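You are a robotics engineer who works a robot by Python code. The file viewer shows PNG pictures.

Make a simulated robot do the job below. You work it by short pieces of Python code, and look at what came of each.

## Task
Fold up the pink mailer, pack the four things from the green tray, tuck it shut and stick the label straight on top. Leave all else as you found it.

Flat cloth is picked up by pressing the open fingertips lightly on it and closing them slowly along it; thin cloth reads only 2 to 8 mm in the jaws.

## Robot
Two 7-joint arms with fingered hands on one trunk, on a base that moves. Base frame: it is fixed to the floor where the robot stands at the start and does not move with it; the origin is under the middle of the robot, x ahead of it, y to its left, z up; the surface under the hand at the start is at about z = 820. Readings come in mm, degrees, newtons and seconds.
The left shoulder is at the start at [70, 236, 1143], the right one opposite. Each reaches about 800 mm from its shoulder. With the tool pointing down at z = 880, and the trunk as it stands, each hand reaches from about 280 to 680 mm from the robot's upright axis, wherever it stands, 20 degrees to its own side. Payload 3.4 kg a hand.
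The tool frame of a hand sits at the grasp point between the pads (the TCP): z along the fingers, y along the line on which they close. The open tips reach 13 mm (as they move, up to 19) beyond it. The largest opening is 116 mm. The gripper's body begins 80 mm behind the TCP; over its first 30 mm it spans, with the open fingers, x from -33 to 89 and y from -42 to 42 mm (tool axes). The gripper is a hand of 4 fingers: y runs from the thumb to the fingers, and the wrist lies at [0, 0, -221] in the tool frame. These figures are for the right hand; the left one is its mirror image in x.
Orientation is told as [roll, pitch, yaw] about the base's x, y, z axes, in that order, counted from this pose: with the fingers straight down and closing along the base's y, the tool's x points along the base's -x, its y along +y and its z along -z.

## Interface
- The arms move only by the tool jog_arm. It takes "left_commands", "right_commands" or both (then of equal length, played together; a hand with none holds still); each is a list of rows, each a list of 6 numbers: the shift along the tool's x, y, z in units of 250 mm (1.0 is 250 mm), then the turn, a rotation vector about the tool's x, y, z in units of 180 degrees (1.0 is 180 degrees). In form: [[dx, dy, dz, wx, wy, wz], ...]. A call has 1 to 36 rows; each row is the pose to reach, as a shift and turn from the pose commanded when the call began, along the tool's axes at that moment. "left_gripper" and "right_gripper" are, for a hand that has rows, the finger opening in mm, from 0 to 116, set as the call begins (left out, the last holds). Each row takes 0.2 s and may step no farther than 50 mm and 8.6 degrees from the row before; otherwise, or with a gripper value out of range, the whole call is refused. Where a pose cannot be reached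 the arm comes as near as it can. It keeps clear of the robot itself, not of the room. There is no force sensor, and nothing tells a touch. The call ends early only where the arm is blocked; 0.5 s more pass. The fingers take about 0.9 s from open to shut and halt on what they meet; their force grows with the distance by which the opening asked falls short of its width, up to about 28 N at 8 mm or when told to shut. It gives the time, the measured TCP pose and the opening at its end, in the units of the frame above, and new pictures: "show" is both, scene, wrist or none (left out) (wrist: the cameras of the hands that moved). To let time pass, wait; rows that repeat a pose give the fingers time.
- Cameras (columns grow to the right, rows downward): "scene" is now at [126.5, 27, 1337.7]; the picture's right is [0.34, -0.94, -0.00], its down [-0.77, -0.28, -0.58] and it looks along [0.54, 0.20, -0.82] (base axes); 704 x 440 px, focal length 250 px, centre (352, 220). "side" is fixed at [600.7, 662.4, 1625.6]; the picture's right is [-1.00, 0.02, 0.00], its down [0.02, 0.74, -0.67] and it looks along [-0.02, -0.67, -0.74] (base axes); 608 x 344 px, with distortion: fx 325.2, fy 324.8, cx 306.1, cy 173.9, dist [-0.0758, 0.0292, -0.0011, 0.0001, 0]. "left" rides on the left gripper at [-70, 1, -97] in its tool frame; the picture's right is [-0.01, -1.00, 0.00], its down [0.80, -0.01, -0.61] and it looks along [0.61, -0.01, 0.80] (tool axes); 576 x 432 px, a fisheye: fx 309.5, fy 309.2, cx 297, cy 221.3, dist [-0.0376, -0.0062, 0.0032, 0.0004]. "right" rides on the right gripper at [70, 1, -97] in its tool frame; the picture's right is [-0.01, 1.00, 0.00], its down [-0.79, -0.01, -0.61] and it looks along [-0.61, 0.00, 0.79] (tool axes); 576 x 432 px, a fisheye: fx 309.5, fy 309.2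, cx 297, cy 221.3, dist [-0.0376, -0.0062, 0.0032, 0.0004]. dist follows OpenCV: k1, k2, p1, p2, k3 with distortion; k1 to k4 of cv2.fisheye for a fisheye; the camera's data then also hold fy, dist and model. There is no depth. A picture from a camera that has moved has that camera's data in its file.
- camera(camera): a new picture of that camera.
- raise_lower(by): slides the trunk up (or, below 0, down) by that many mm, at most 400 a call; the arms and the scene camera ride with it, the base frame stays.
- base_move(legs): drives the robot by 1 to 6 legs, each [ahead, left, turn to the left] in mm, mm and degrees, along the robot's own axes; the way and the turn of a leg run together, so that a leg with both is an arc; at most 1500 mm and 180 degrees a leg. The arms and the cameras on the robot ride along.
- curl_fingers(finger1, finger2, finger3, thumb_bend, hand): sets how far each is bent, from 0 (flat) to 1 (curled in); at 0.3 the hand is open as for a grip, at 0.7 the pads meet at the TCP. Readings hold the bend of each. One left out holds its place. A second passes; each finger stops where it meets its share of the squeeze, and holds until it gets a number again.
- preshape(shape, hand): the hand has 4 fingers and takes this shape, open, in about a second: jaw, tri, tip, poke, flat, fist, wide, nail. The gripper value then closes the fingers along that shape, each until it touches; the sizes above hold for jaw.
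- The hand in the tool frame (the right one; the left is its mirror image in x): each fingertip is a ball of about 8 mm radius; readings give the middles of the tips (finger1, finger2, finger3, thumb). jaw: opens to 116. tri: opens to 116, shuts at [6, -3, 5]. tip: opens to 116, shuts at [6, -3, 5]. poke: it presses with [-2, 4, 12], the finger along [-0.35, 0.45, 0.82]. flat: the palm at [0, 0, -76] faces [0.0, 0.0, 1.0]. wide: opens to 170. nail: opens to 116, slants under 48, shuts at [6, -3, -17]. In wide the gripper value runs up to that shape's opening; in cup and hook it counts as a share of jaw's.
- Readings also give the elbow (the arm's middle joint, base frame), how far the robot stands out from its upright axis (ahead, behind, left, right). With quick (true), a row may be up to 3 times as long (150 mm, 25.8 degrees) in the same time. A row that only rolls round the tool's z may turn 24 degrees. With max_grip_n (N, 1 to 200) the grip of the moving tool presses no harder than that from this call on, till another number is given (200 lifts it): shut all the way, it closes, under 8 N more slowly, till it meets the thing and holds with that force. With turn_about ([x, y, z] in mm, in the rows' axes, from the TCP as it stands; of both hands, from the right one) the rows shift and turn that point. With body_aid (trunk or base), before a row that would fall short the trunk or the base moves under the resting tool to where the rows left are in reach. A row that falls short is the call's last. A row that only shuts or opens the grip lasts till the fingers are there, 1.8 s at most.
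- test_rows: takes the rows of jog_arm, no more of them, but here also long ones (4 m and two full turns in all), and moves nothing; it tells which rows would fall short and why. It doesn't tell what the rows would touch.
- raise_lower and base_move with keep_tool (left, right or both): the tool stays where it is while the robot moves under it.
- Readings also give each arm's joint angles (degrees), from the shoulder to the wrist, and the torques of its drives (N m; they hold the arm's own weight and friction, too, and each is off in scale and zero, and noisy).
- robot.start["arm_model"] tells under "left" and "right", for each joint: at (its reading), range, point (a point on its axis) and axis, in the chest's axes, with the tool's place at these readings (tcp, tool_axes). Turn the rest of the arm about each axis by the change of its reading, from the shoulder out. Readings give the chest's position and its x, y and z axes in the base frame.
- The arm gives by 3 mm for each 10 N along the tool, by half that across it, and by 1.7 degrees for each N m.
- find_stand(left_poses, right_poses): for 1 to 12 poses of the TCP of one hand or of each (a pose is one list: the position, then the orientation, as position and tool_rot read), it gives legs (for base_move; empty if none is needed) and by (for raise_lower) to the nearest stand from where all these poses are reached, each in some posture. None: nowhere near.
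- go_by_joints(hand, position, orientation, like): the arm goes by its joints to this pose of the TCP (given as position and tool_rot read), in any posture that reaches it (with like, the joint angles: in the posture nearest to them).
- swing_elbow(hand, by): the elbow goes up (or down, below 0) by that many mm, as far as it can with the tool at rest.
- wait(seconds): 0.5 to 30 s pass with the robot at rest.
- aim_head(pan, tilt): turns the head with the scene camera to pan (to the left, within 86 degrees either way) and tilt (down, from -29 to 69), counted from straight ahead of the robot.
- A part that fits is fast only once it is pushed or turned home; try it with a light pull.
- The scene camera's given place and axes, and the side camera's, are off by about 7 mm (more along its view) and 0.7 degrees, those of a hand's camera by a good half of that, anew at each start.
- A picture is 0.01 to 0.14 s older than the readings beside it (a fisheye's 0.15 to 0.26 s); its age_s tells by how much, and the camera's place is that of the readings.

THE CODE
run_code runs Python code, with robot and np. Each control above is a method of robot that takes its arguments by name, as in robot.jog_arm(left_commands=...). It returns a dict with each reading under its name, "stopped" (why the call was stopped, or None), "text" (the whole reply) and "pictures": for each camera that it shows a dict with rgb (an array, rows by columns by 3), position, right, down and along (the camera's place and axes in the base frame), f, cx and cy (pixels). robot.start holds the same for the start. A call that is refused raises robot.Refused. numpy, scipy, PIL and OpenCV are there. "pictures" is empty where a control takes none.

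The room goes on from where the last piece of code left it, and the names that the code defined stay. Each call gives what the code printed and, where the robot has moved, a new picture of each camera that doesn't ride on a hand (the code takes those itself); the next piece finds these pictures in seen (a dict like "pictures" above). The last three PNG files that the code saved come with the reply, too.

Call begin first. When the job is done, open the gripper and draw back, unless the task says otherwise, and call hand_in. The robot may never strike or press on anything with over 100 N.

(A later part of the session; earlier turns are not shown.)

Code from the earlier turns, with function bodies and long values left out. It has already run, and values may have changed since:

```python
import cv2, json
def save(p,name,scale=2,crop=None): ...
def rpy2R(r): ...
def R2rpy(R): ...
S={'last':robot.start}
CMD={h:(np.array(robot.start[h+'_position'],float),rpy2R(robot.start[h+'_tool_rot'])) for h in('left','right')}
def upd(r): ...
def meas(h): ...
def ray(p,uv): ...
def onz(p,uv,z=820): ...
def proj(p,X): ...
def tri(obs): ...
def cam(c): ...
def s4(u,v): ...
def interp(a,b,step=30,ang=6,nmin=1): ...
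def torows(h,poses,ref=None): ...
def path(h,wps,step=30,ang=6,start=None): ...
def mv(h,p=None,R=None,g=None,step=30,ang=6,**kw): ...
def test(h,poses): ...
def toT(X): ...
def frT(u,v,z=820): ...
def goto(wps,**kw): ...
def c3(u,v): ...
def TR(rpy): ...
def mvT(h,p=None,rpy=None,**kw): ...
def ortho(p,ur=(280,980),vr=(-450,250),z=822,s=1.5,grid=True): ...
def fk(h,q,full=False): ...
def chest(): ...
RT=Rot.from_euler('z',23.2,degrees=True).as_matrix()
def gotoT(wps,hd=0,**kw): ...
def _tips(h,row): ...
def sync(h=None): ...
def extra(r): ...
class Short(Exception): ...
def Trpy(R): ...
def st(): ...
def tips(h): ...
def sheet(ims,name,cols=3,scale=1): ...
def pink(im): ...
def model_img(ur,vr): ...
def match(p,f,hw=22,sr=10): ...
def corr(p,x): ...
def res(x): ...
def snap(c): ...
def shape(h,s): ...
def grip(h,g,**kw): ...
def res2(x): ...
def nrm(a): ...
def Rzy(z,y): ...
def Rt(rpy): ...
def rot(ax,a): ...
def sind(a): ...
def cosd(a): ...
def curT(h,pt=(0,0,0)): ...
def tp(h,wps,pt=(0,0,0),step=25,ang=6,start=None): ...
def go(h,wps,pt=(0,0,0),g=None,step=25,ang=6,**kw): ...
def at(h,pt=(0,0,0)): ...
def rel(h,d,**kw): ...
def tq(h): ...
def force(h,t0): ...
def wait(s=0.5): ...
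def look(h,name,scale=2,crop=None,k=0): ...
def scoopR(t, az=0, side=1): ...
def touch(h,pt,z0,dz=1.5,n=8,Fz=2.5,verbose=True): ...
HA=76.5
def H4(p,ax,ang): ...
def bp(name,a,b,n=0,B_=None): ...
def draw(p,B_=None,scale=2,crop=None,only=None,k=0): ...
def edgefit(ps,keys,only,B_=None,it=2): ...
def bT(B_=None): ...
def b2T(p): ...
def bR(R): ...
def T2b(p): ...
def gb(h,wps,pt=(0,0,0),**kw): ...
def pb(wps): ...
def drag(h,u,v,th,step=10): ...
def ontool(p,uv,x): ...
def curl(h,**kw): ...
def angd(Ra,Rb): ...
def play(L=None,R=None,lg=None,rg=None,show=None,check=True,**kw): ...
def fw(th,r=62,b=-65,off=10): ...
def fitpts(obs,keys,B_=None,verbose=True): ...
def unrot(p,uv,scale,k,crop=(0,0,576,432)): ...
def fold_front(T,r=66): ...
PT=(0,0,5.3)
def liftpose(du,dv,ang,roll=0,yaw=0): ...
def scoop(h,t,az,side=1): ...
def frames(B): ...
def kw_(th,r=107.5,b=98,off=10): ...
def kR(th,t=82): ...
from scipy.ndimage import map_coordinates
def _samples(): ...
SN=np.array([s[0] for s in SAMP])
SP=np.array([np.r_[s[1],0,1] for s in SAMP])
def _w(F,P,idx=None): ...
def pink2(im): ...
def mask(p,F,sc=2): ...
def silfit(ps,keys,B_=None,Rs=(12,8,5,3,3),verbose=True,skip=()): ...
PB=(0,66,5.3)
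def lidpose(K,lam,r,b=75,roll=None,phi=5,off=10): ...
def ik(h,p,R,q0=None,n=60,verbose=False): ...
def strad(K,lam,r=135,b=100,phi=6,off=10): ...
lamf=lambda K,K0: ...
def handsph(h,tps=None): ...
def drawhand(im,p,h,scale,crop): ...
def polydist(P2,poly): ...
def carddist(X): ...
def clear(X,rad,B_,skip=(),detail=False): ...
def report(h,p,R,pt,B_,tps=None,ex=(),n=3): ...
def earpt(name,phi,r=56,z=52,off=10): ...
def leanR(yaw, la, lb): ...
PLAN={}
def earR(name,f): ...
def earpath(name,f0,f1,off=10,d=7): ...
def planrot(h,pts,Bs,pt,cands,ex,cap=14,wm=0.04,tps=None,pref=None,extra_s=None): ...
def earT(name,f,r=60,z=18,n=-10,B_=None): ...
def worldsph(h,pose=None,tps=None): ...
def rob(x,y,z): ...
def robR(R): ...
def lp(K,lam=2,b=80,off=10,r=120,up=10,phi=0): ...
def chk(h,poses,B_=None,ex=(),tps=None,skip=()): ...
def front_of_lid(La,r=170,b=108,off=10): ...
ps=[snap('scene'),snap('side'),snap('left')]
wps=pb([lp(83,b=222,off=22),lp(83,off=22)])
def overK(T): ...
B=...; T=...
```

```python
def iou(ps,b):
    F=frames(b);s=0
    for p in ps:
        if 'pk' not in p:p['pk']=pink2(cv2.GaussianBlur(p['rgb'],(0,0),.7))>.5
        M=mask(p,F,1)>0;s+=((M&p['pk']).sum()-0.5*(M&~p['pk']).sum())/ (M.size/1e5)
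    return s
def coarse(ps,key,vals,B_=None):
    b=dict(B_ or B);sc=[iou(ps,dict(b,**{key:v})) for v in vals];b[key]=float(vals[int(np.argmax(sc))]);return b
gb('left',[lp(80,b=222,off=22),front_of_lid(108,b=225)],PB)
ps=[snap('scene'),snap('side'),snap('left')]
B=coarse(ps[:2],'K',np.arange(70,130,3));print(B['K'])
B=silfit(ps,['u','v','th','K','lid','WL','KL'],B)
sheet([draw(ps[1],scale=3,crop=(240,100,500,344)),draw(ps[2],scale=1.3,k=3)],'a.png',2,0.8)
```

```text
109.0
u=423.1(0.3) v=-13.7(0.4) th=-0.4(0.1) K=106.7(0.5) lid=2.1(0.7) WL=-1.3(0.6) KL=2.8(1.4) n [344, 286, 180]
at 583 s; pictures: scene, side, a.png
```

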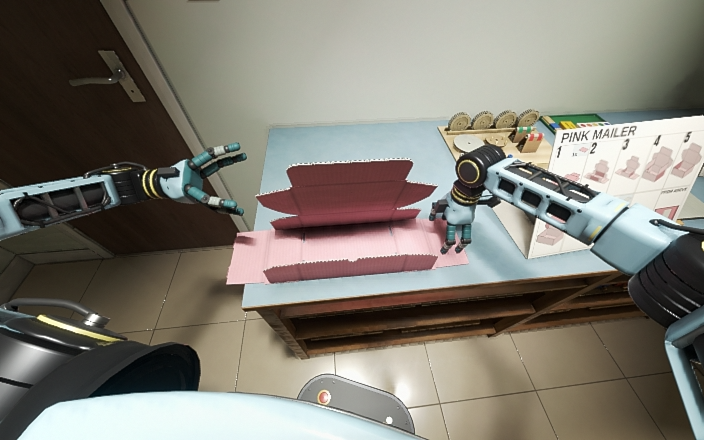

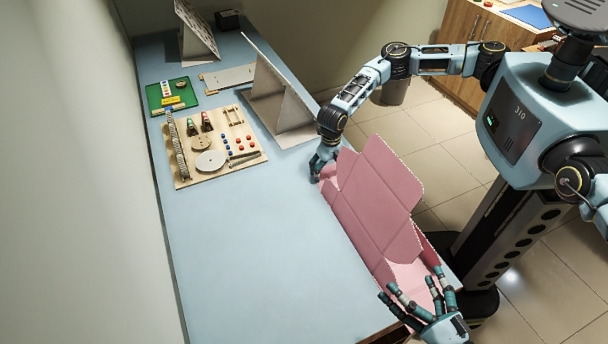

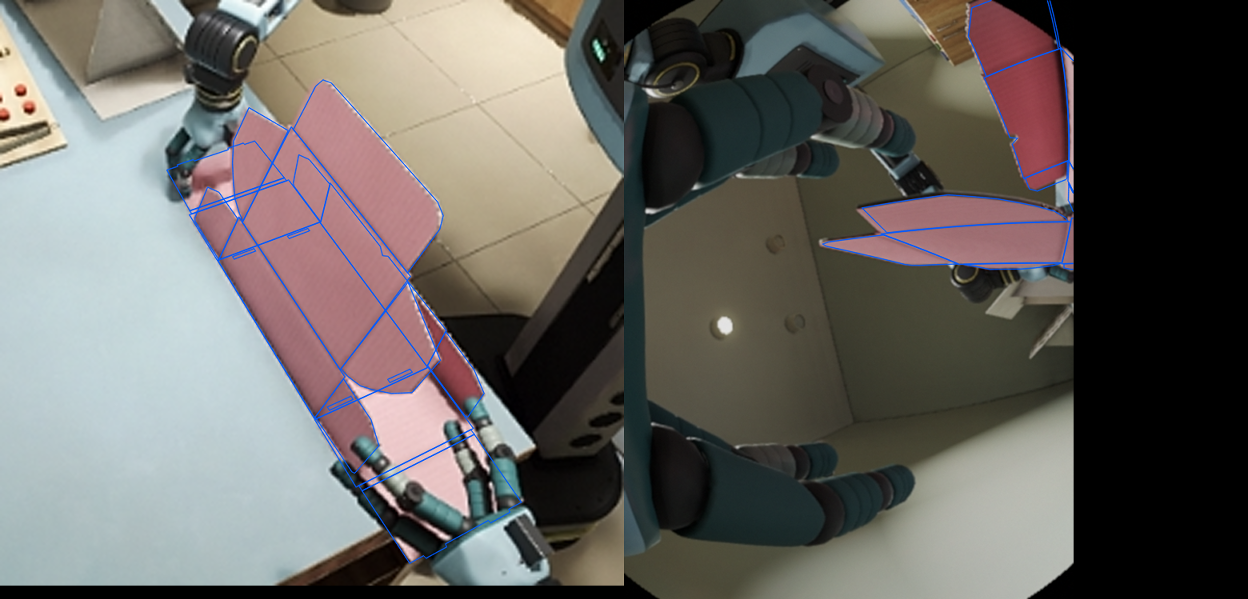

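```python
grip('left',26);P26=(0,21,5.3)
def fol(La,r=170,b=112,off=10): return front_of_lid(La,r,b,off)
gb('left',[fol(108.5,b=215,off=21)],P26)
ps_=tp('left',pb([fol(108.5,off=21)]),P26);c=chk('left',ps_);print(c)
assert c[0]>2
play(L=ps_)
def backto(T,cur):
    gb('left',[fol(t) for t in np.linspace(cur,T,6)],P26,step=10)
    gb('left',[fol(t) for t in np.linspace(T+3,T+12,3)],P26,step=10)
    ps=[snap('scene'),snap('side'),snap('left')]
    b=coarse(ps[:2],'K',np.arange(76,112,2));return silfit(ps,['u','v','th','K','lid'],b)
B=backto(88,108)
```

```text
(7.2, 1, 5, 'WL', 't2')
u=424.1(0.2) v=-13.3(0.4) th=-0.5(0.1) K=95.6(0.3) lid=-3.3(0.3) n [364, 280, 298]
at 593 s; pictures: scene, side
```

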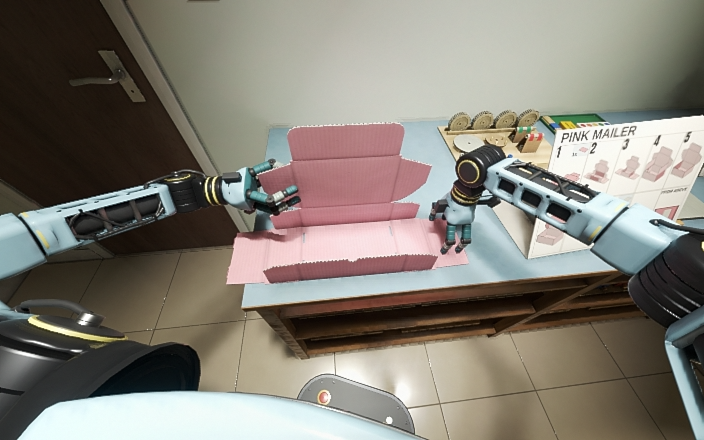

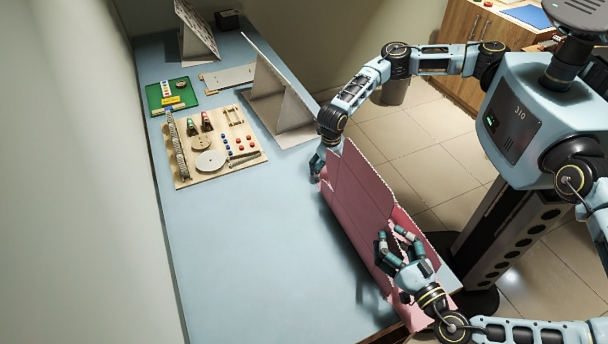

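```python
gb('left',[fol(94,off=21),fol(94,b=225,off=21)],P26)
ps=[snap('scene'),snap('side'),snap('left')]
B=silfit(ps,['u','v','th','K','lid','WL','WR','KL','F'],B)
gb('left',[((20,260,170),leanR(150,0,40))],P26)
go('left',[(rob(340,330,1000),robR(Rt((0,0,90))))])
rel('right',(0,0,130))
go('right',[(rob(340,-270,990),robR(Rt((0,0,45))))])
r=upd(robot.raise_lower(by=40));sync()
r=gotoT([(-110,44,-22),(-110,44,0),(-110,-10,0),(-70,-10,0)])
r=upd(robot.aim_head(pan=0,tilt=50))
shape('left','poke');r=curl('left',thumb_bend=0.4);wait(.5)
THL=np.array(S['last']['left_fingertips'][3]);print(THL)
st()
ps=[snap('scene'),snap('side')]
B=silfit(ps,['u','v','th','K'])
```

```text
u=424.2(0.3) v=-13.4(0.4) th=-0.6(0.1) K=96.9(0.3) lid=-4.7(0.5) WL=-3.4(0.5) WR=-6.0(1.1) KL=-0.1(1.2) F=88.8(0.6) n [370, 277, 288]
[-19.3 -50.7   4.6]
left [ 269.6  321.9 1040.6] [-0.1  0.  90.3] fingers 53.6 err [ 0.4  0.4 -0.6] q [  6 132  -8 131 -56  65  28] elb [   9.  433. 1377.]
right [ 272.1 -279.6 1030.2] [ 0.   0.2 45.1] jaw 91.4 err [ 0.2 -0.7 -0.7] q [100  80 -88 134  99 -97 -80] elb [  74. -511. 1210.]
t 616.9 base [-71.  -7.] 0.0 chest z 1195.8
u=424.5(0.2) v=-13.1(0.4) th=-0.7(0.1) K=96.4(0.1) n [376, 315]
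at 617 s; pictures: scene, side
```

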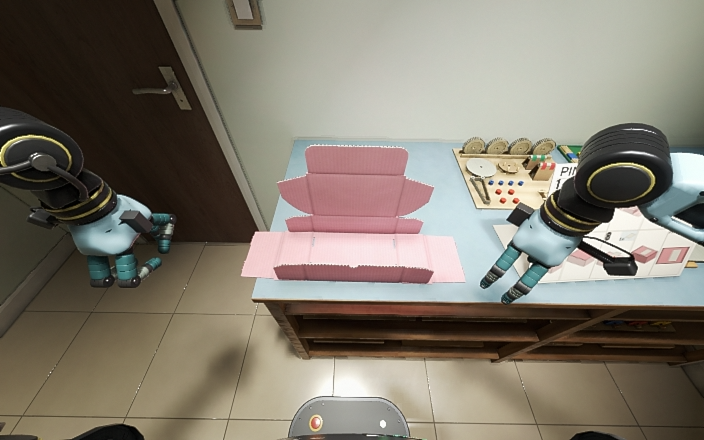

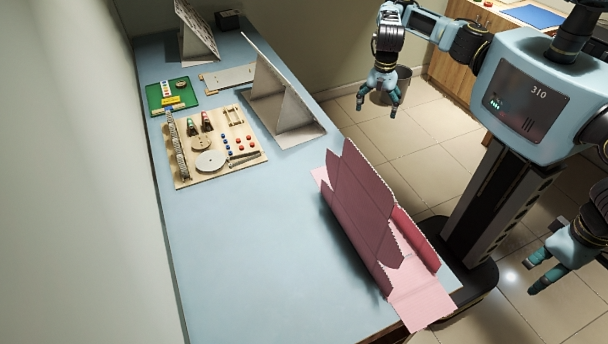

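```python
gb('right',[((5,-250,130),(0,0,90))],PT,g=100)
gb('right',[((5,-250,18),None)],PT,step=20)
tr0=touch('right',PT,832,Fz=18,n=10,verbose=False);print(force('right',tr0))
def frontT(f,r=66,b=-40,n=-10): return bp('F',-(HA+r),b,n,dict(B,F=f))
PF=[75,90,105,120,135,146]
C=[(y,la,lb) for y in range(-120,200,20) for la in(-40,-30,-20,-10,0) for lb in(0,12,24)]
cands=[leanR(*c) for c in C];pref=np.array([(c[1]**2+c[2]**2)*0.0005+((c[0]-90)/60)**2*.2 for c in C])
i,cl=planrot('left',[frontT(f) for f in PF],[dict(B,F=max(f,90)) for f in PF],THL,cands,['t3','d3'],pref=pref,extra_s=worldsph('right')[::2])
print([C[k] for k in i],cl)
```

```text
[-1.1 -4.  19.9]
[(80, 0, 0), (80, 0, 0), (80, 0, 0), (80, 0, 0), (80, 0, 0), (80, 0, 0)] [30, 28, 32, 36, 41, 44]
at 626 s; pictures: scene, side
```

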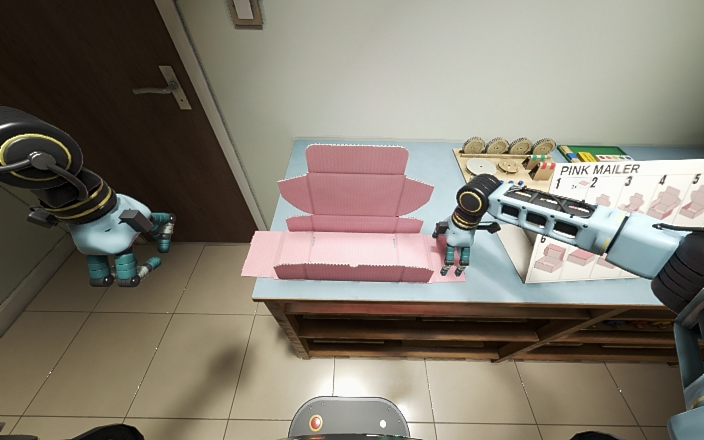

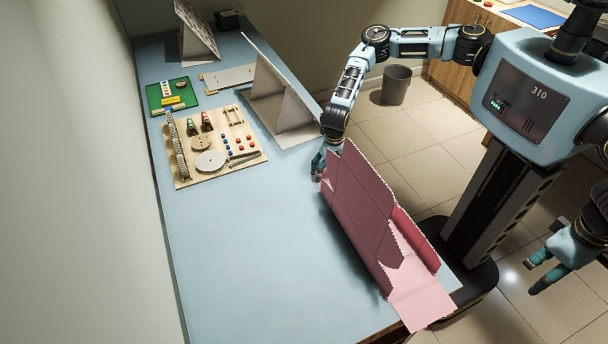

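```python
Rf=bR(leanR(80,-12,0))
go('left',[(frontT(70)+(-20,60,80),Rf),(frontT(70),None)],THL)
go('left',[(frontT(f),None) for f in np.linspace(85,145,10)],THL,step=12)
ps=[snap('scene'),snap('left')];b=silfit(ps,['u','v','th','F'],dict(B,F=141))
print(S['last']['left_fingertips'][3])
go('left',[(frontT(f),None) for f in np.linspace(138,72,8)],THL,step=15)
rel('left',(-10,120,70))
ps=[snap('scene'),snap('side'),snap('left')];B=silfit(ps,['u','v','th','F','K'],dict(B,F=94))
sheet([draw(ps[1],scale=3,crop=(240,100,500,344)),draw(ps[2],scale=1.5,k=3)],'a.png',2,0.8)
```

```text
Traceback (most recent call last):
  File "code74", line 3, in <module>
    go('left',[(frontT(70)+(-20,60,80),Rf),(frontT(70),None)],THL)
    ~~^^^^^^^^^^^^^^^^^^^^^^^^^^^^^^^^^^^^^^^^^^^^^^^^^^^^^^^^^^^^
  File "code21", line 21, in go
    return play(L=ps,lg=g,**kw) if h=='left' else play(R=ps,rg=g,**kw)
           ~~~~^^^^^^^^^^^^^^^^
  File "code35", line 18, in play
    if 'every row is in reach' not in t: raise Short('chunk %d/%d: '%(i,n)+' | '.join(l for l in t['text'].split('\n') if 'fingertips at' not in l))
                                         ^^^^^^^^^^^^^^^^^^^^^^^^^^^^^^^^^^^^^^^^^^^^^^^^^^^^^^^^^^^^^^^^^^^^^^^^^^^^^^^^^^^^^^^^^^^^^^^^^^^^^^^^^^^
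Short: chunk 0/19: left hand would fall short: row 12, 13, 14, 15, 16, 17, 18, 19 (row 12: joint 1, 2 at its end (1 is at the shoulder); short by 20.0 mm and 1.0 degrees; another posture of the arm reaches the last pose; with body_aid the robot looks for a place from which the rows are in reach)
at 626 s; pictures: scene, side
```

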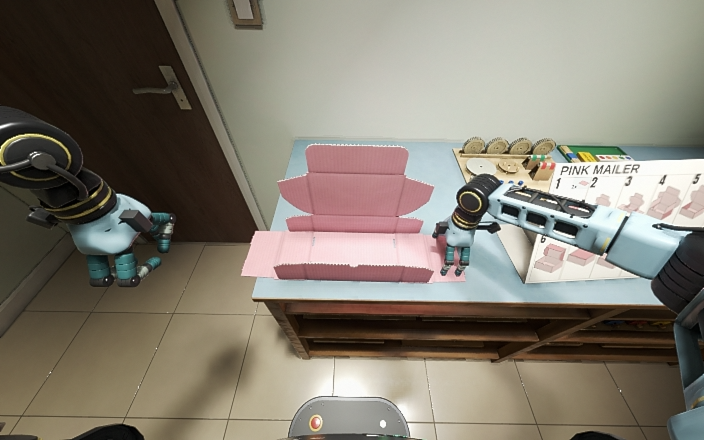

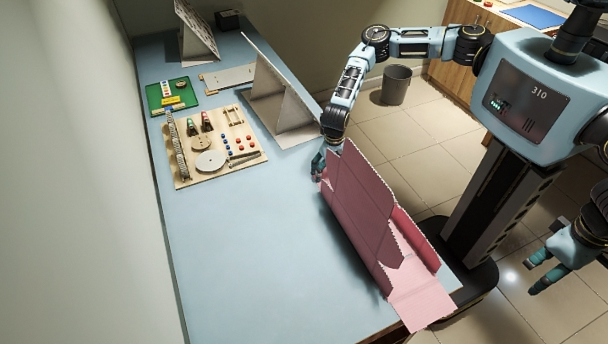

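```python
r=upd(robot.swing_elbow(hand='left',by=-220));sync('left');st()
go('left',[(frontT(70)+(-20,60,80),Rf),(frontT(70),None)],THL)
go('left',[(frontT(f),None) for f in np.linspace(85,145,10)],THL,step=12)
ps=[snap('scene'),snap('left')];b=silfit(ps,['u','v','th','F'],dict(B,F=141))
print(S['last']['left_fingertips'][3])
go('left',[(frontT(f),None) for f in np.linspace(138,72,8)],THL,step=15)
rel('left',(-10,120,70))
ps=[snap('scene'),snap('side'),snap('left')];B=silfit(ps,['u','v','th','F','K'],dict(B,F=94))
sheet([draw(ps[1],scale=3,crop=(240,100,500,344)),draw(ps[2],scale=1.5,k=3)],'a.png',2,0.8)
```

```text
left [ 269.2  323.  1041.6] [-0.2  0.  90.3] fingers 53.6 err [-0.5  0.8  0.9] q [  8  93   5 131 -79  98  42] elb [  25.  500. 1214.]
right [ 426.3 -263.   834.8] [-0.  -0.1 89.5] jaw 100.1 err [-0.3  0.1  8. ] q [  79   49  -99   90   83  -72 -137] elb [ 194. -436. 1148.]
t 627.9 base [-71.  -7.] 0.0 chest z 1193.1
Traceback (most recent call last):
  File "code75", line 3, in <module>
    go('left',[(frontT(70)+(-20,60,80),Rf),(frontT(70),None)],THL)
    ~~^^^^^^^^^^^^^^^^^^^^^^^^^^^^^^^^^^^^^^^^^^^^^^^^^^^^^^^^^^^^
  File "code21", line 21, in go
    return play(L=ps,lg=g,**kw) if h=='left' else play(R=ps,rg=g,**kw)
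           ~~~~^^^^^^^^^^^^^^^^
  File "code35", line 18, in play
    if 'every row is in reach' not in t: raise Short('chunk %d/%d: '%(i,n)+' | '.join(l for l in t['text'].split('\n') if 'fingertips at' not in l))
                                         ^^^^^^^^^^^^^^^^^^^^^^^^^^^^^^^^^^^^^^^^^^^^^^^^^^^^^^^^^^^^^^^^^^^^^^^^^^^^^^^^^^^^^^^^^^^^^^^^^^^^^^^^^^^
Short: chunk 0/19: left hand would fall short: row 12, 13, 14, 15, 16, 17, 18, 19 (row 12: joint 1, 2 at its end (1 is at the shoulder); short by 20.0 mm and 1.0 degrees; another posture of the arm reaches the last pose; with body_aid the robot looks for a place from which the rows are in reach)
at 628 s; pictures: scene, side
```

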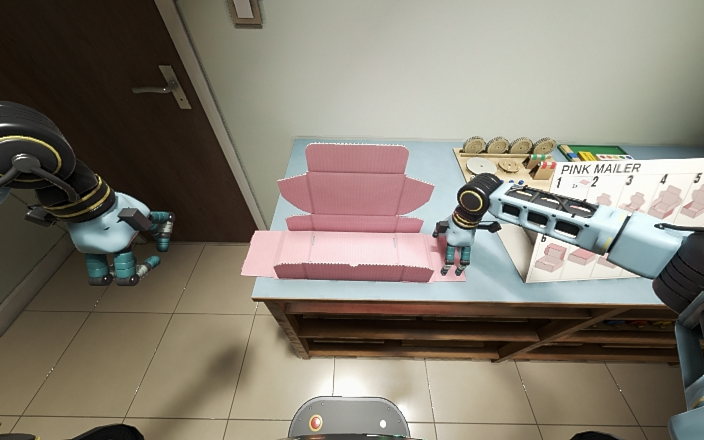

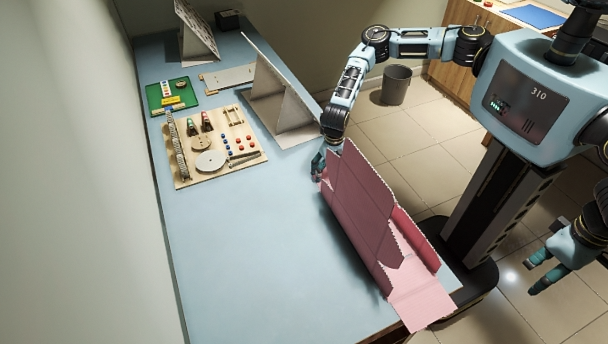

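```python
def gbj(h,pT,RT_,like=None,pt=(0,0,0)):
    p=RT@(np.array(pT,float)-RT_@np.array(pt,float));kw=dict(hand=h,position=[float(x) for x in p],orientation=[float(x) for x in R2rpy(RT@RT_)])
    if like is not None:kw['like']=[float(x) for x in like]
    r=upd(robot.go_by_joints(**kw));CMD[h]=(p,RT@RT_)
    if r['stopped'] or extra(r):print('NOTE',r['stopped'],extra(r))
    sync(h);return r
gbj('left',(280,250,1000),Rt((0,0,90)),[75,55,-70,120,-90,95,55]);st()
go('left',[(frontT(70)+(-20,60,80),Rf),(frontT(70),None)],THL)
go('left',[(frontT(f),None) for f in np.linspace(85,145,10)],THL,step=12)
ps=[snap('scene'),snap('left')];b=silfit(ps,['u','v','th','F'],dict(B,F=141))
print(S['last']['left_fingertips'][3])
go('left',[(frontT(f),None) for f in np.linspace(138,72,8)],THL,step=15)
rel('left',(10,150,70))
ps=[snap('scene'),snap('side'),snap('left')];B=silfit(ps,['u','v','th','F','K'],dict(B,F=94))
sheet([draw(ps[1],scale=3,crop=(240,100,500,344)),draw(ps[2],scale=1.5,k=1)],'a.png',2,0.8)
```

```text
left [ 279.5  249.9 1000.5] [ 0.   0.2 90.2] fingers 53.6 err [-0.7 -0.6  0.8] q [ 73  76 -65 133 -88  98  57] elb [  91.  485. 1176.]
right [ 425.9 -262.7  834.7] [ 0.   0.2 89.3] jaw 99.0 err [-0.6  0.4  7.9] q [  79   50  -99   90   83  -73 -137] elb [ 194. -436. 1148.]
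t 631.0 base [-71.  -7.] 0.0 chest z 1192.2
u=436.6(0.3) v=-14.6(0.5) th=-4.0(0.1) F=135.4(1.6) n [304, 64]
[-19.3, -56.0, 2.7]
u=437.6(0.3) v=-15.7(0.4) th=-3.6(0.1) F=99.8(0.5) K=97.0(0.1) n [282, 294, 129]
at 643 s; pictures: scene, side, a.png
```

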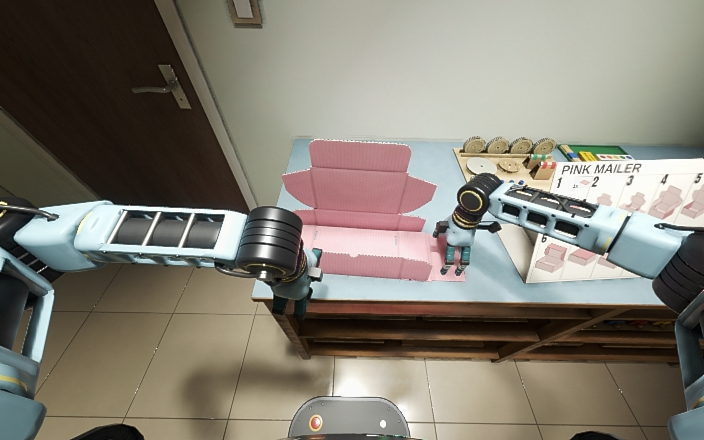

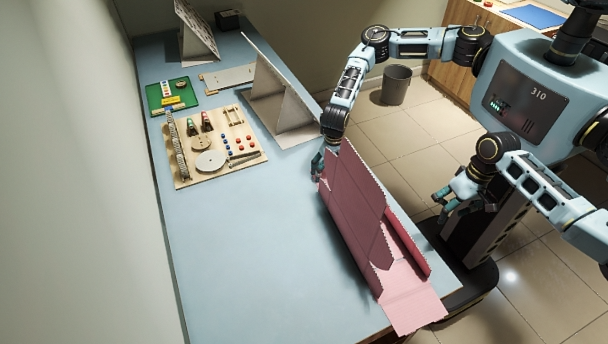

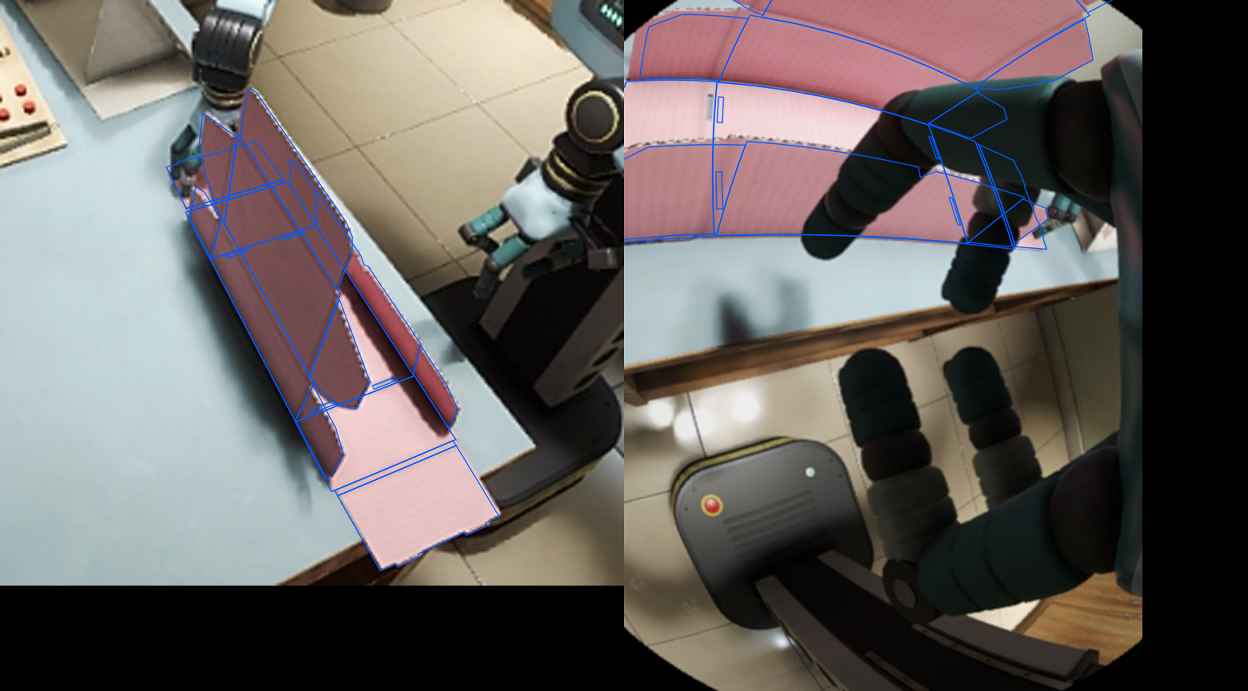

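```python
B.update(WL=-2,WR=-2,KL=2)
rel('right',(0,0,130))
wps=pb([((-20,-150,150),(0,0,45)),((-10,-35,130),(0,0,0))]);print(chk('right',tp('right',wps,PT)));go('right',wps,PT,g=116)
gb('right',[((-8,-35,16),None)],PT,step=20)
tr0=touch('right',PT,831,Fz=18,n=10,verbose=False);print(force('right',tr0))
def Bat(name,f,**kw):
    w=name[0];return dict(B,**{**kw,name:max(f,0),w:np.interp(f,[5,40],[B[w],min(B[w],92.5)])})
def earP(name,f,r=60,z=20,n=-10,**kw):
    b=Bat(name,f,**kw);b[name]=f;return earT(name,f,r,z,n,b)
HS=worldsph('right')
C=[(y,la,lb) for y in range(-120,200,20) for la in(-40,-30,-20,-10,0,10) for lb in(0,12,24,36,48)]
cands=[leanR(*c) for c in C];pref=np.array([(c[1]**2+c[2]**2)*0.0005 for c in C])
PH=[-12,0,15,30,45,60,75,90,105,120,132]
for name,other in(('FL',{}),('KL',{'FL':88,'F':92}),('KL',{}),('FL',{'KL':88,'K':92})):
    i,cl=planrot('left',[earP(name,f,**other) for f in PH],[Bat(name,f,**other) for f in PH],THL,cands,['t3','d3'],pref=pref,extra_s=HS[::2])
    PLAN[name+str(len(other))]=[C[k] for k in i];print(name,other,[C[k] for k in i],cl)
```

```text
(9.5, 4, 16, 'WR', 'p2')
[-0.8 -0.4 18.2]
FL {} [(-100, -10, 12), (-100, -20, 12), (-100, -20, 12), (-100, -20, 12), (-100, -30, 12), (-100, -30, 12), (-100, -40, 24), (-100, -40, 24), (-120, -40, 36), (-120, -40, 48), (-120, -40, 48)] [14, 14, 15, 13, 16, 15, 14, 12, 12, 15, 10]
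KL {'FL': 88, 'F': 92} [(-60, 10, 12), (-60, 10, 12), (-60, 10, 12), (-60, 10, 12), (-60, 0, 12), (-60, -30, 24), (-60, -30, 24), (-60, -30, 24), (-60, -40, 36), (-60, -20, 36), (-60, -30, 36)] [19, 15, 17, 16, 11, 13, 16, 16, 8, 2, -1]
KL {} [(-60, 10, 12), (-60, 10, 12), (-60, 10, 12), (-60, 10, 12), (-60, 0, 12), (-60, -30, 24), (-60, -30, 24), (-60, -30, 24), (-60, -30, 24), (-40, -30, 12), (-40, -30, 12)] [19, 15, 17, 16, 11, 13, 16, 16, 16, 14, 17]
FL {'KL': 88, 'K': 92} [(-60, -20, 12), (-60, -20, 12), (-60, -20, 12), (-60, -20, 12), (-60, -20, 12), (-60, -20, 12), (-60, -20, 12), (-60, -20, 24), (-60, -20, 24), (-60, -10, 24), (-40, 0, 24)] [16, 15, 17, 16, 16, 15, 14, 14, 14, 6, 1]
at 655 s; pictures: scene, side
```

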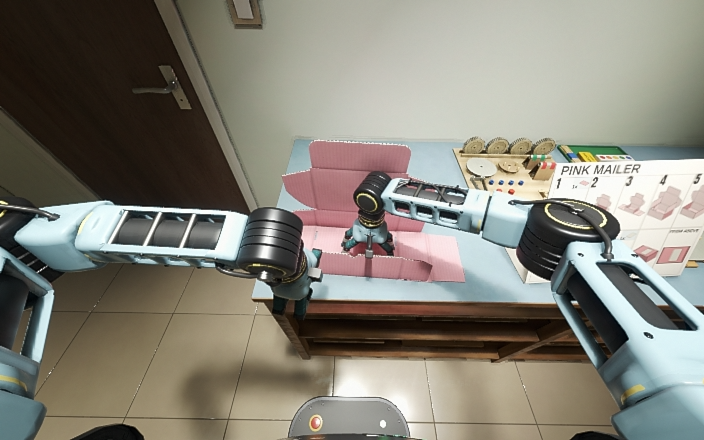

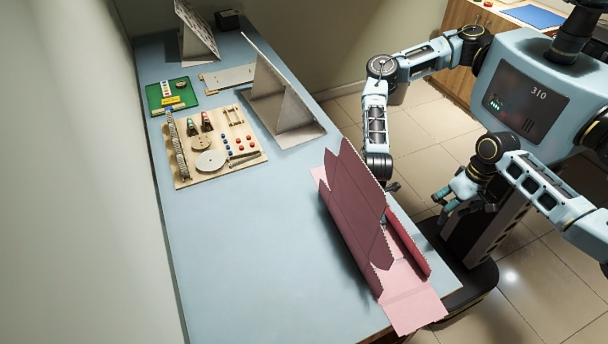

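```python
def eR(key,f):
    P=np.array(PLAN[key],float);return bR(leanR(*[np.interp(f,PH,P[:,k]) for k in range(3)]))
def epath(name,key,f0,f1,n=-10,d=7,z=20,r=60,**kw):
    return [(earP(name,f,r,z,n,**kw),eR(key,f)) for f in np.linspace(f0,f1,int(abs(f1-f0)/d)+2)]
w0=epath('FL','FL0',-14,-14)[0]
go('left',[((320,240,980),Rt((0,0,0))),(w0[0]+(-10,20,90),w0[1])],THL)
go('left',[w0],THL)
tl0=tq('left')
go('left',epath('FL','FL0',-14,62),THL,step=12)
print(force('left',tl0),S['last']['left_fingertips'][3])
ps=[snap('scene'),snap('side'),snap('left')]
b=silfit(ps[:2],['u','v','th','K','F'],dict(B,FL=56,F=94))
sheet([draw(ps[0],b,scale=3.5,crop=(230,130,480,320)),draw(ps[2],b,scale=1.5)],'a.png',2,0.9)
```

```text
[-9.3 13.1  4.6] [-13.2, -39.6, 8.6]
u=456.8(0.3) v=-30.2(0.5) th=-14.6(0.1) K=97.5(0.1) F=62.1(0.3) n [408, 246]
at 668 s; pictures: scene, side, a.png
```

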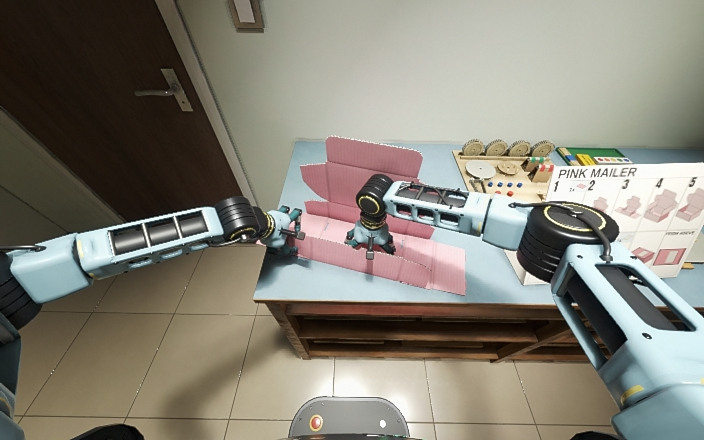

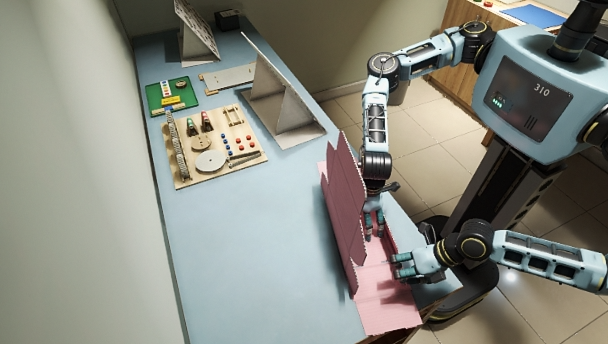

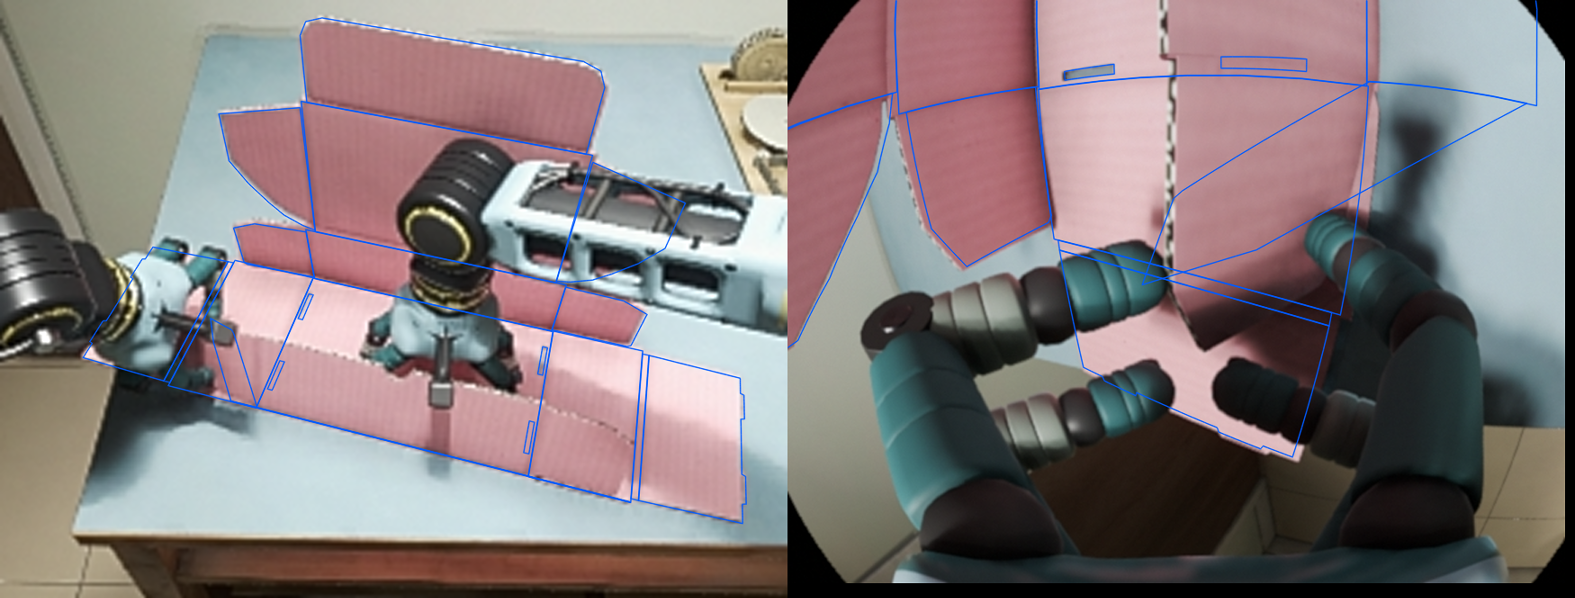

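```python
go('left',epath('FL','FL0',62,-14,n=-14),THL,step=15)
rel('left',(-20,40,90))
rel('right',(0,0,120))
ps=[snap('scene'),snap('side'),snap('left')]
B.update(u=b['u'],v=b['v'],th=b['th'],F=100,FL=5)
B=silfit(ps,['u','v','th','K','F','FL'],B)
print(S['last']['left_fingertips'])
sheet([draw(ps[0],scale=3.5,crop=(230,130,480,320)),draw(ps[1],scale=3,crop=(240,100,500,344))],'a.png',2,0.8)
```

```text
u=456.8(0.3) v=-28.0(0.3) th=-14.5(0.1) K=97.5(0.1) F=87.1(0.5) FL=-138.5(2.9) n [332, 282, 70]
[[-19.6, 13.1, -21.4], [19.5, 12.8, -21.0], [19.3, -12.2, -20.7], [-14.8, -26.4, 8.0]]
at 675 s; pictures: scene, side, a.png
```

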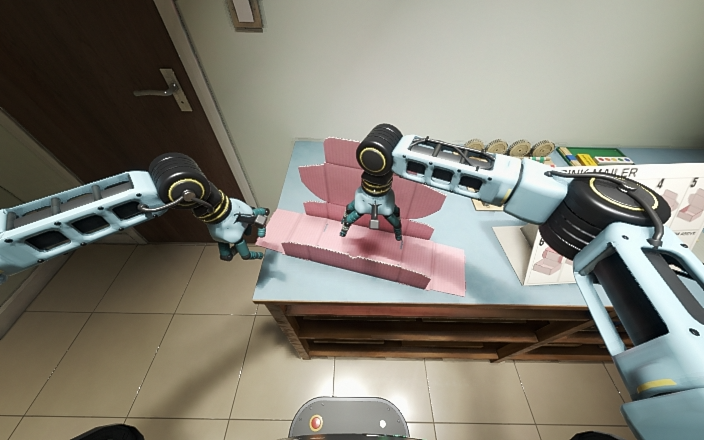

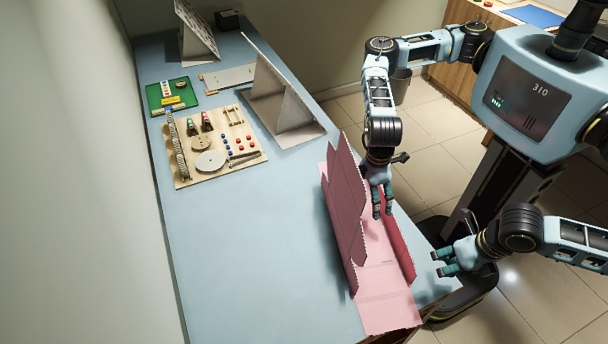

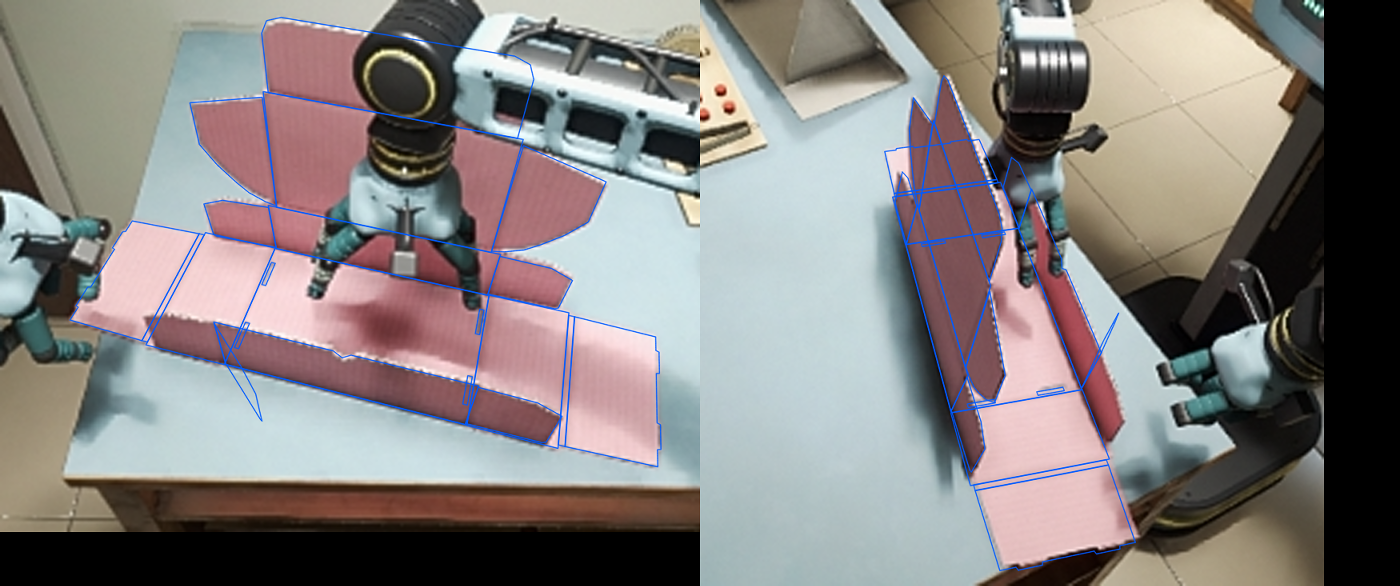

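```python
B=silfit(ps,['u','v','th','K','F'],dict(B,FL=2,F=90))
wps=pb([((-40,-30,150),(0,0,0)),((-78,0,140),(0,0,45)),((-78,10,140),(0,0,90))]);print(chk('right',tp('right',wps,PT)))
go('right',wps[:1],PT,g=40);go('right',wps[1:],PT)
aw=T2b(bp('F',-HA-55,0))[0]
gb('right',[((aw,15,55),None)],PT,step=20)
p=snap('right');save(draw(p,scale=1.3,k=3),'a.png',1)
shape('left','poke');r=curl('left',thumb_bend=0.4);wait(.5);print(S['last']['left_fingertips'])
```

```text
u=456.7(0.3) v=-27.9(0.3) th=-14.4(0.1) K=97.5(0.1) F=86.7(0.5) n [347, 296, 72]
(29.6, 0, 18, 'T', 'cam')
[[-19.6, 13.1, -21.4], [19.5, 12.8, -21.0], [18.4, -12.6, -21.2], [-18.2, -51.3, 5.3]]
at 685 s; pictures: scene, side, a.png
```

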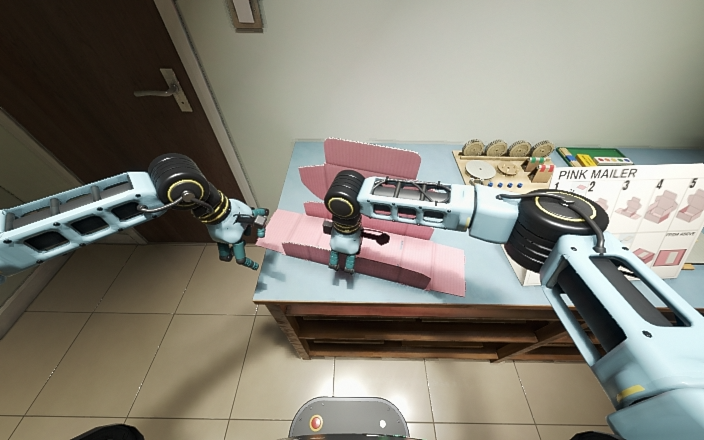

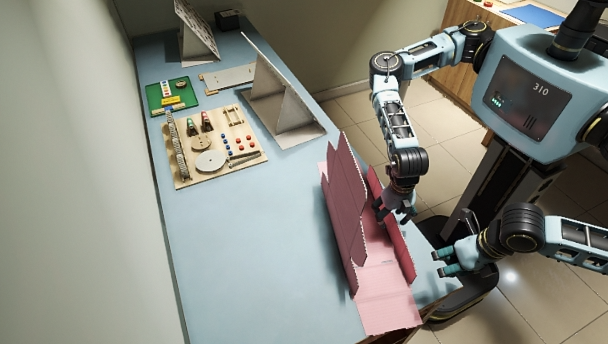

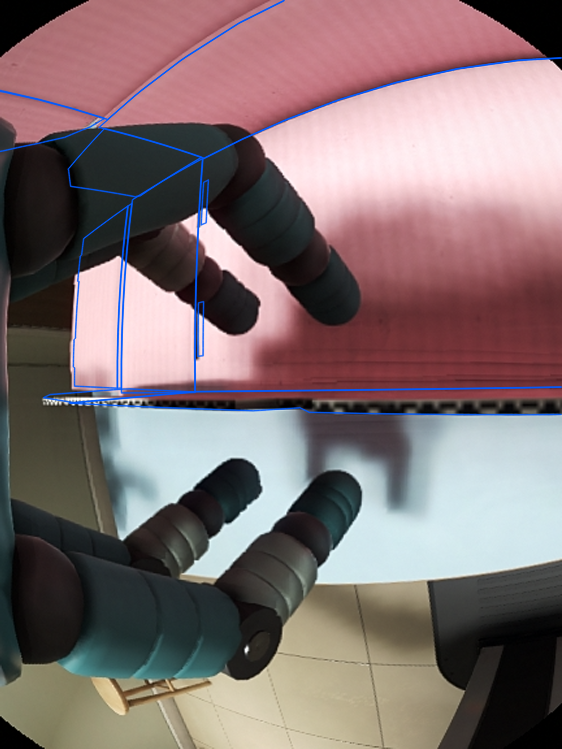

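```python
grip('right',0,max_grip_n=25)
u0,v0,t0_=B['u'],B['v'],B['th']
p,R=curT('right',PT);pbk=T2b(p);Rb=bT()[:3,:3].T@R;wps=[]
for f in np.linspace(0,1,9)[1:]:
    B.update(u=u0,v=v0+(-12-v0)*f,th=t0_*(1-f));wps.append((b2T(pbk),bR(Rb)))
go('right',wps,PT,step=8)
ps=[snap('scene'),snap('side'),snap('right')]
B=silfit(ps,['u','v','th','K','F'],B)
print(T2b(at('right',PT)).round(1),Trpy(meas('right')[1]))
HS=worldsph('right')
Bat=lambda name,f,**kw:dict(B,**{**kw,name:max(f,0)})
C=[(y,la,lb) for y in range(-120,200,20) for la in(-30,-20,-10,0,10) for lb in(0,12,24,36)]
cands=[leanR(*c) for c in C];pref=np.array([(c[1]**2+c[2]**2)*0.0005 for c in C])
i,cl=planrot('left',[earP('FL',f,56,48) for f in PH],[Bat('FL',f) for f in PH],THL,cands,['t3','d3'],pref=pref,extra_s=HS,cap=18)
PLAN['FL']=[C[k] for k in i];print(PLAN['FL'],cl)
```

```text
u=456.4(0.3) v=-11.2(0.5) th=-0.5(0.1) K=97.8(0.1) F=88.6(0.3) n [333, 299, 54]
[-78.8  16.   55.3] [-0.   0.1 89.8]
[(-40, -10, 12), (-40, -10, 12), (-40, -10, 12), (-40, -10, 12), (-40, -10, 12), (-40, -10, 12), (-40, -20, 24), (-40, -20, 24), (-40, -20, 24), (-40, -20, 36), (-40, -10, 36)] [28, 22, 23, 22, 22, 21, 26, 23, 19, 15, 9]
at 689 s; pictures: scene, side
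```

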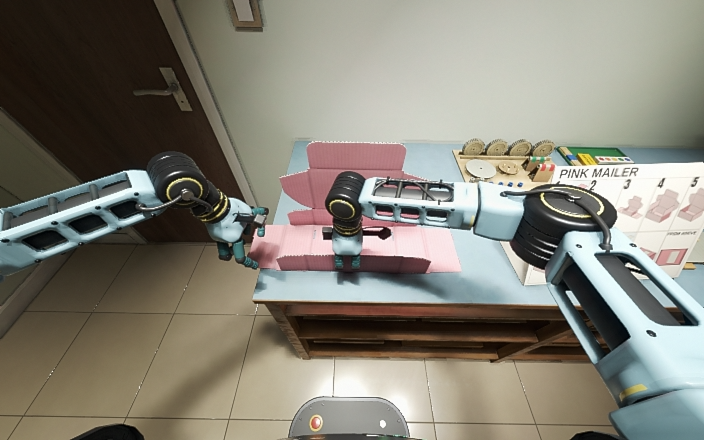

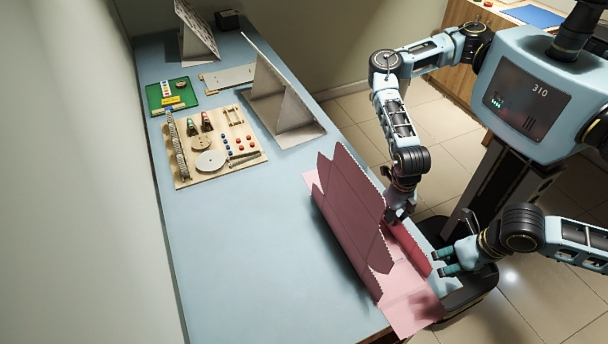

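```python
rel('right',(0,0,-3.5))
w0=epath('FL','FL',-14,-14,z=48,r=56)[0]
go('left',[(w0[0]+(-10,30,90),w0[1]),w0],THL)
tl0=tq('left');prev=-14;ims=[]
for f in (20,45,70):
    go('left',epath('FL','FL',prev,f,z=48,r=56),THL,step=12);prev=f
    ps=[snap('scene'),snap('side')]
    b=silfit(ps,['u','v','th'],dict(B,FL=f-6),skip=('FL',))
    print(f,force('left',tl0),S['last']['left_fingertips'][3])
    ims.append(draw(snap('left'),b,scale=1.1))
    if abs(b['th']-B['th'])>2.5:break
sheet(ims,'a.png',3,0.9)
```

```text
u=456.0(0.2) v=-11.8(0.5) th=-0.2(0.1) n [307, 278]
20 [-3.5  0.5 -1.1] [-19.4, -50.1, 4.7]
u=455.9(0.2) v=-11.9(0.5) th=-0.2(0.1) n [314, 286]
45 [-4.5  2.1 -1.5] [-20.4, -49.3, 5.1]
u=456.0(0.2) v=-12.2(0.5) th=-0.2(0.1) n [309, 299]
70 [-1.3  1.3 -2.8] [-19.9, -47.0, 4.8]
at 698 s; pictures: scene, side, a.png
```

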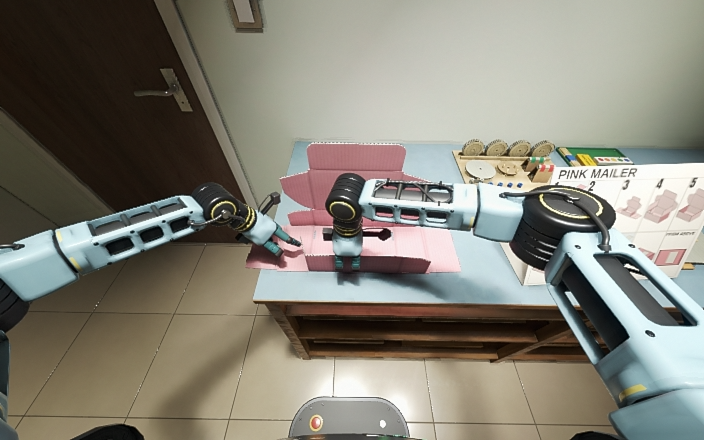

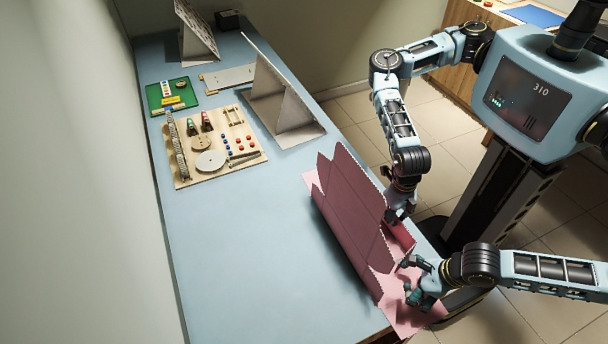

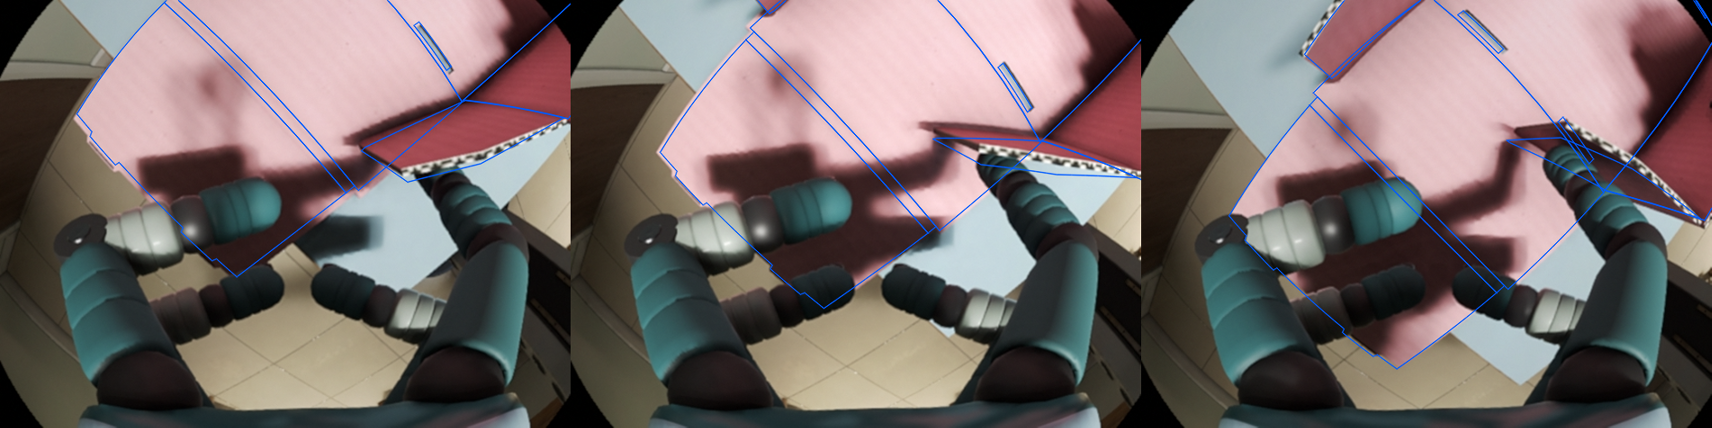

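```python
def edgescore(p,n,b):
    if 'gm' not in p:
        g=np.log(p['rgb'].astype(np.float32).mean(2)+12);g=cv2.GaussianBlur(g,(0,0),.8)
        p['gm']=cv2.GaussianBlur(np.minimum(np.hypot(cv2.Sobel(g,-1,1,0),cv2.Sobel(g,-1,0,1)),1.2),(0,0),1.5)
    idx=np.where(SN==n)[0];X=_w(frames(b),SP[idx],idx);uv=proj(p,X);h,w=p['gm'].shape
    return map_coordinates(p['gm'],uv.T[::-1],order=1,cval=0.1).mean()
def scan(ps,key,vals,B_=None,pan=None):
    b=dict(B_ or B);sc=np.array([sum(edgescore(p,pan or key,dict(b,**{key:v})) for p in ps) for v in vals]);b[key]=float(vals[int(sc.argmax())])
    print(key,b[key],'score %.2f vs median %.2f'%(sc.max(),np.median(sc)));return b
B.update(u=b['u'],v=b['v'],th=b['th'])
go('left',epath('FL','FL',70,128,z=48,r=56),THL,step=12)
p0=snap('left');print(S['last']['left_fingertips'][3])
go('left',epath('FL','FL',128,60,z=48,r=56,n=-12),THL,step=12)
ps=[snap('scene'),snap('left'),snap('right')]
B=scan(ps,'FL',np.arange(66,110,1.))
sheet([draw(p0,dict(B,FL=125),scale=1.2),draw(ps[1],scale=1.2),draw(ps[0],scale=4,crop=(240,190,380,290))],'a.png',3,0.9)
```

```text
[-19.9, -47.0, 4.8]
FL 80.0 score 1.85 vs median 1.34
at 703 s; pictures: scene, side, a.png
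```

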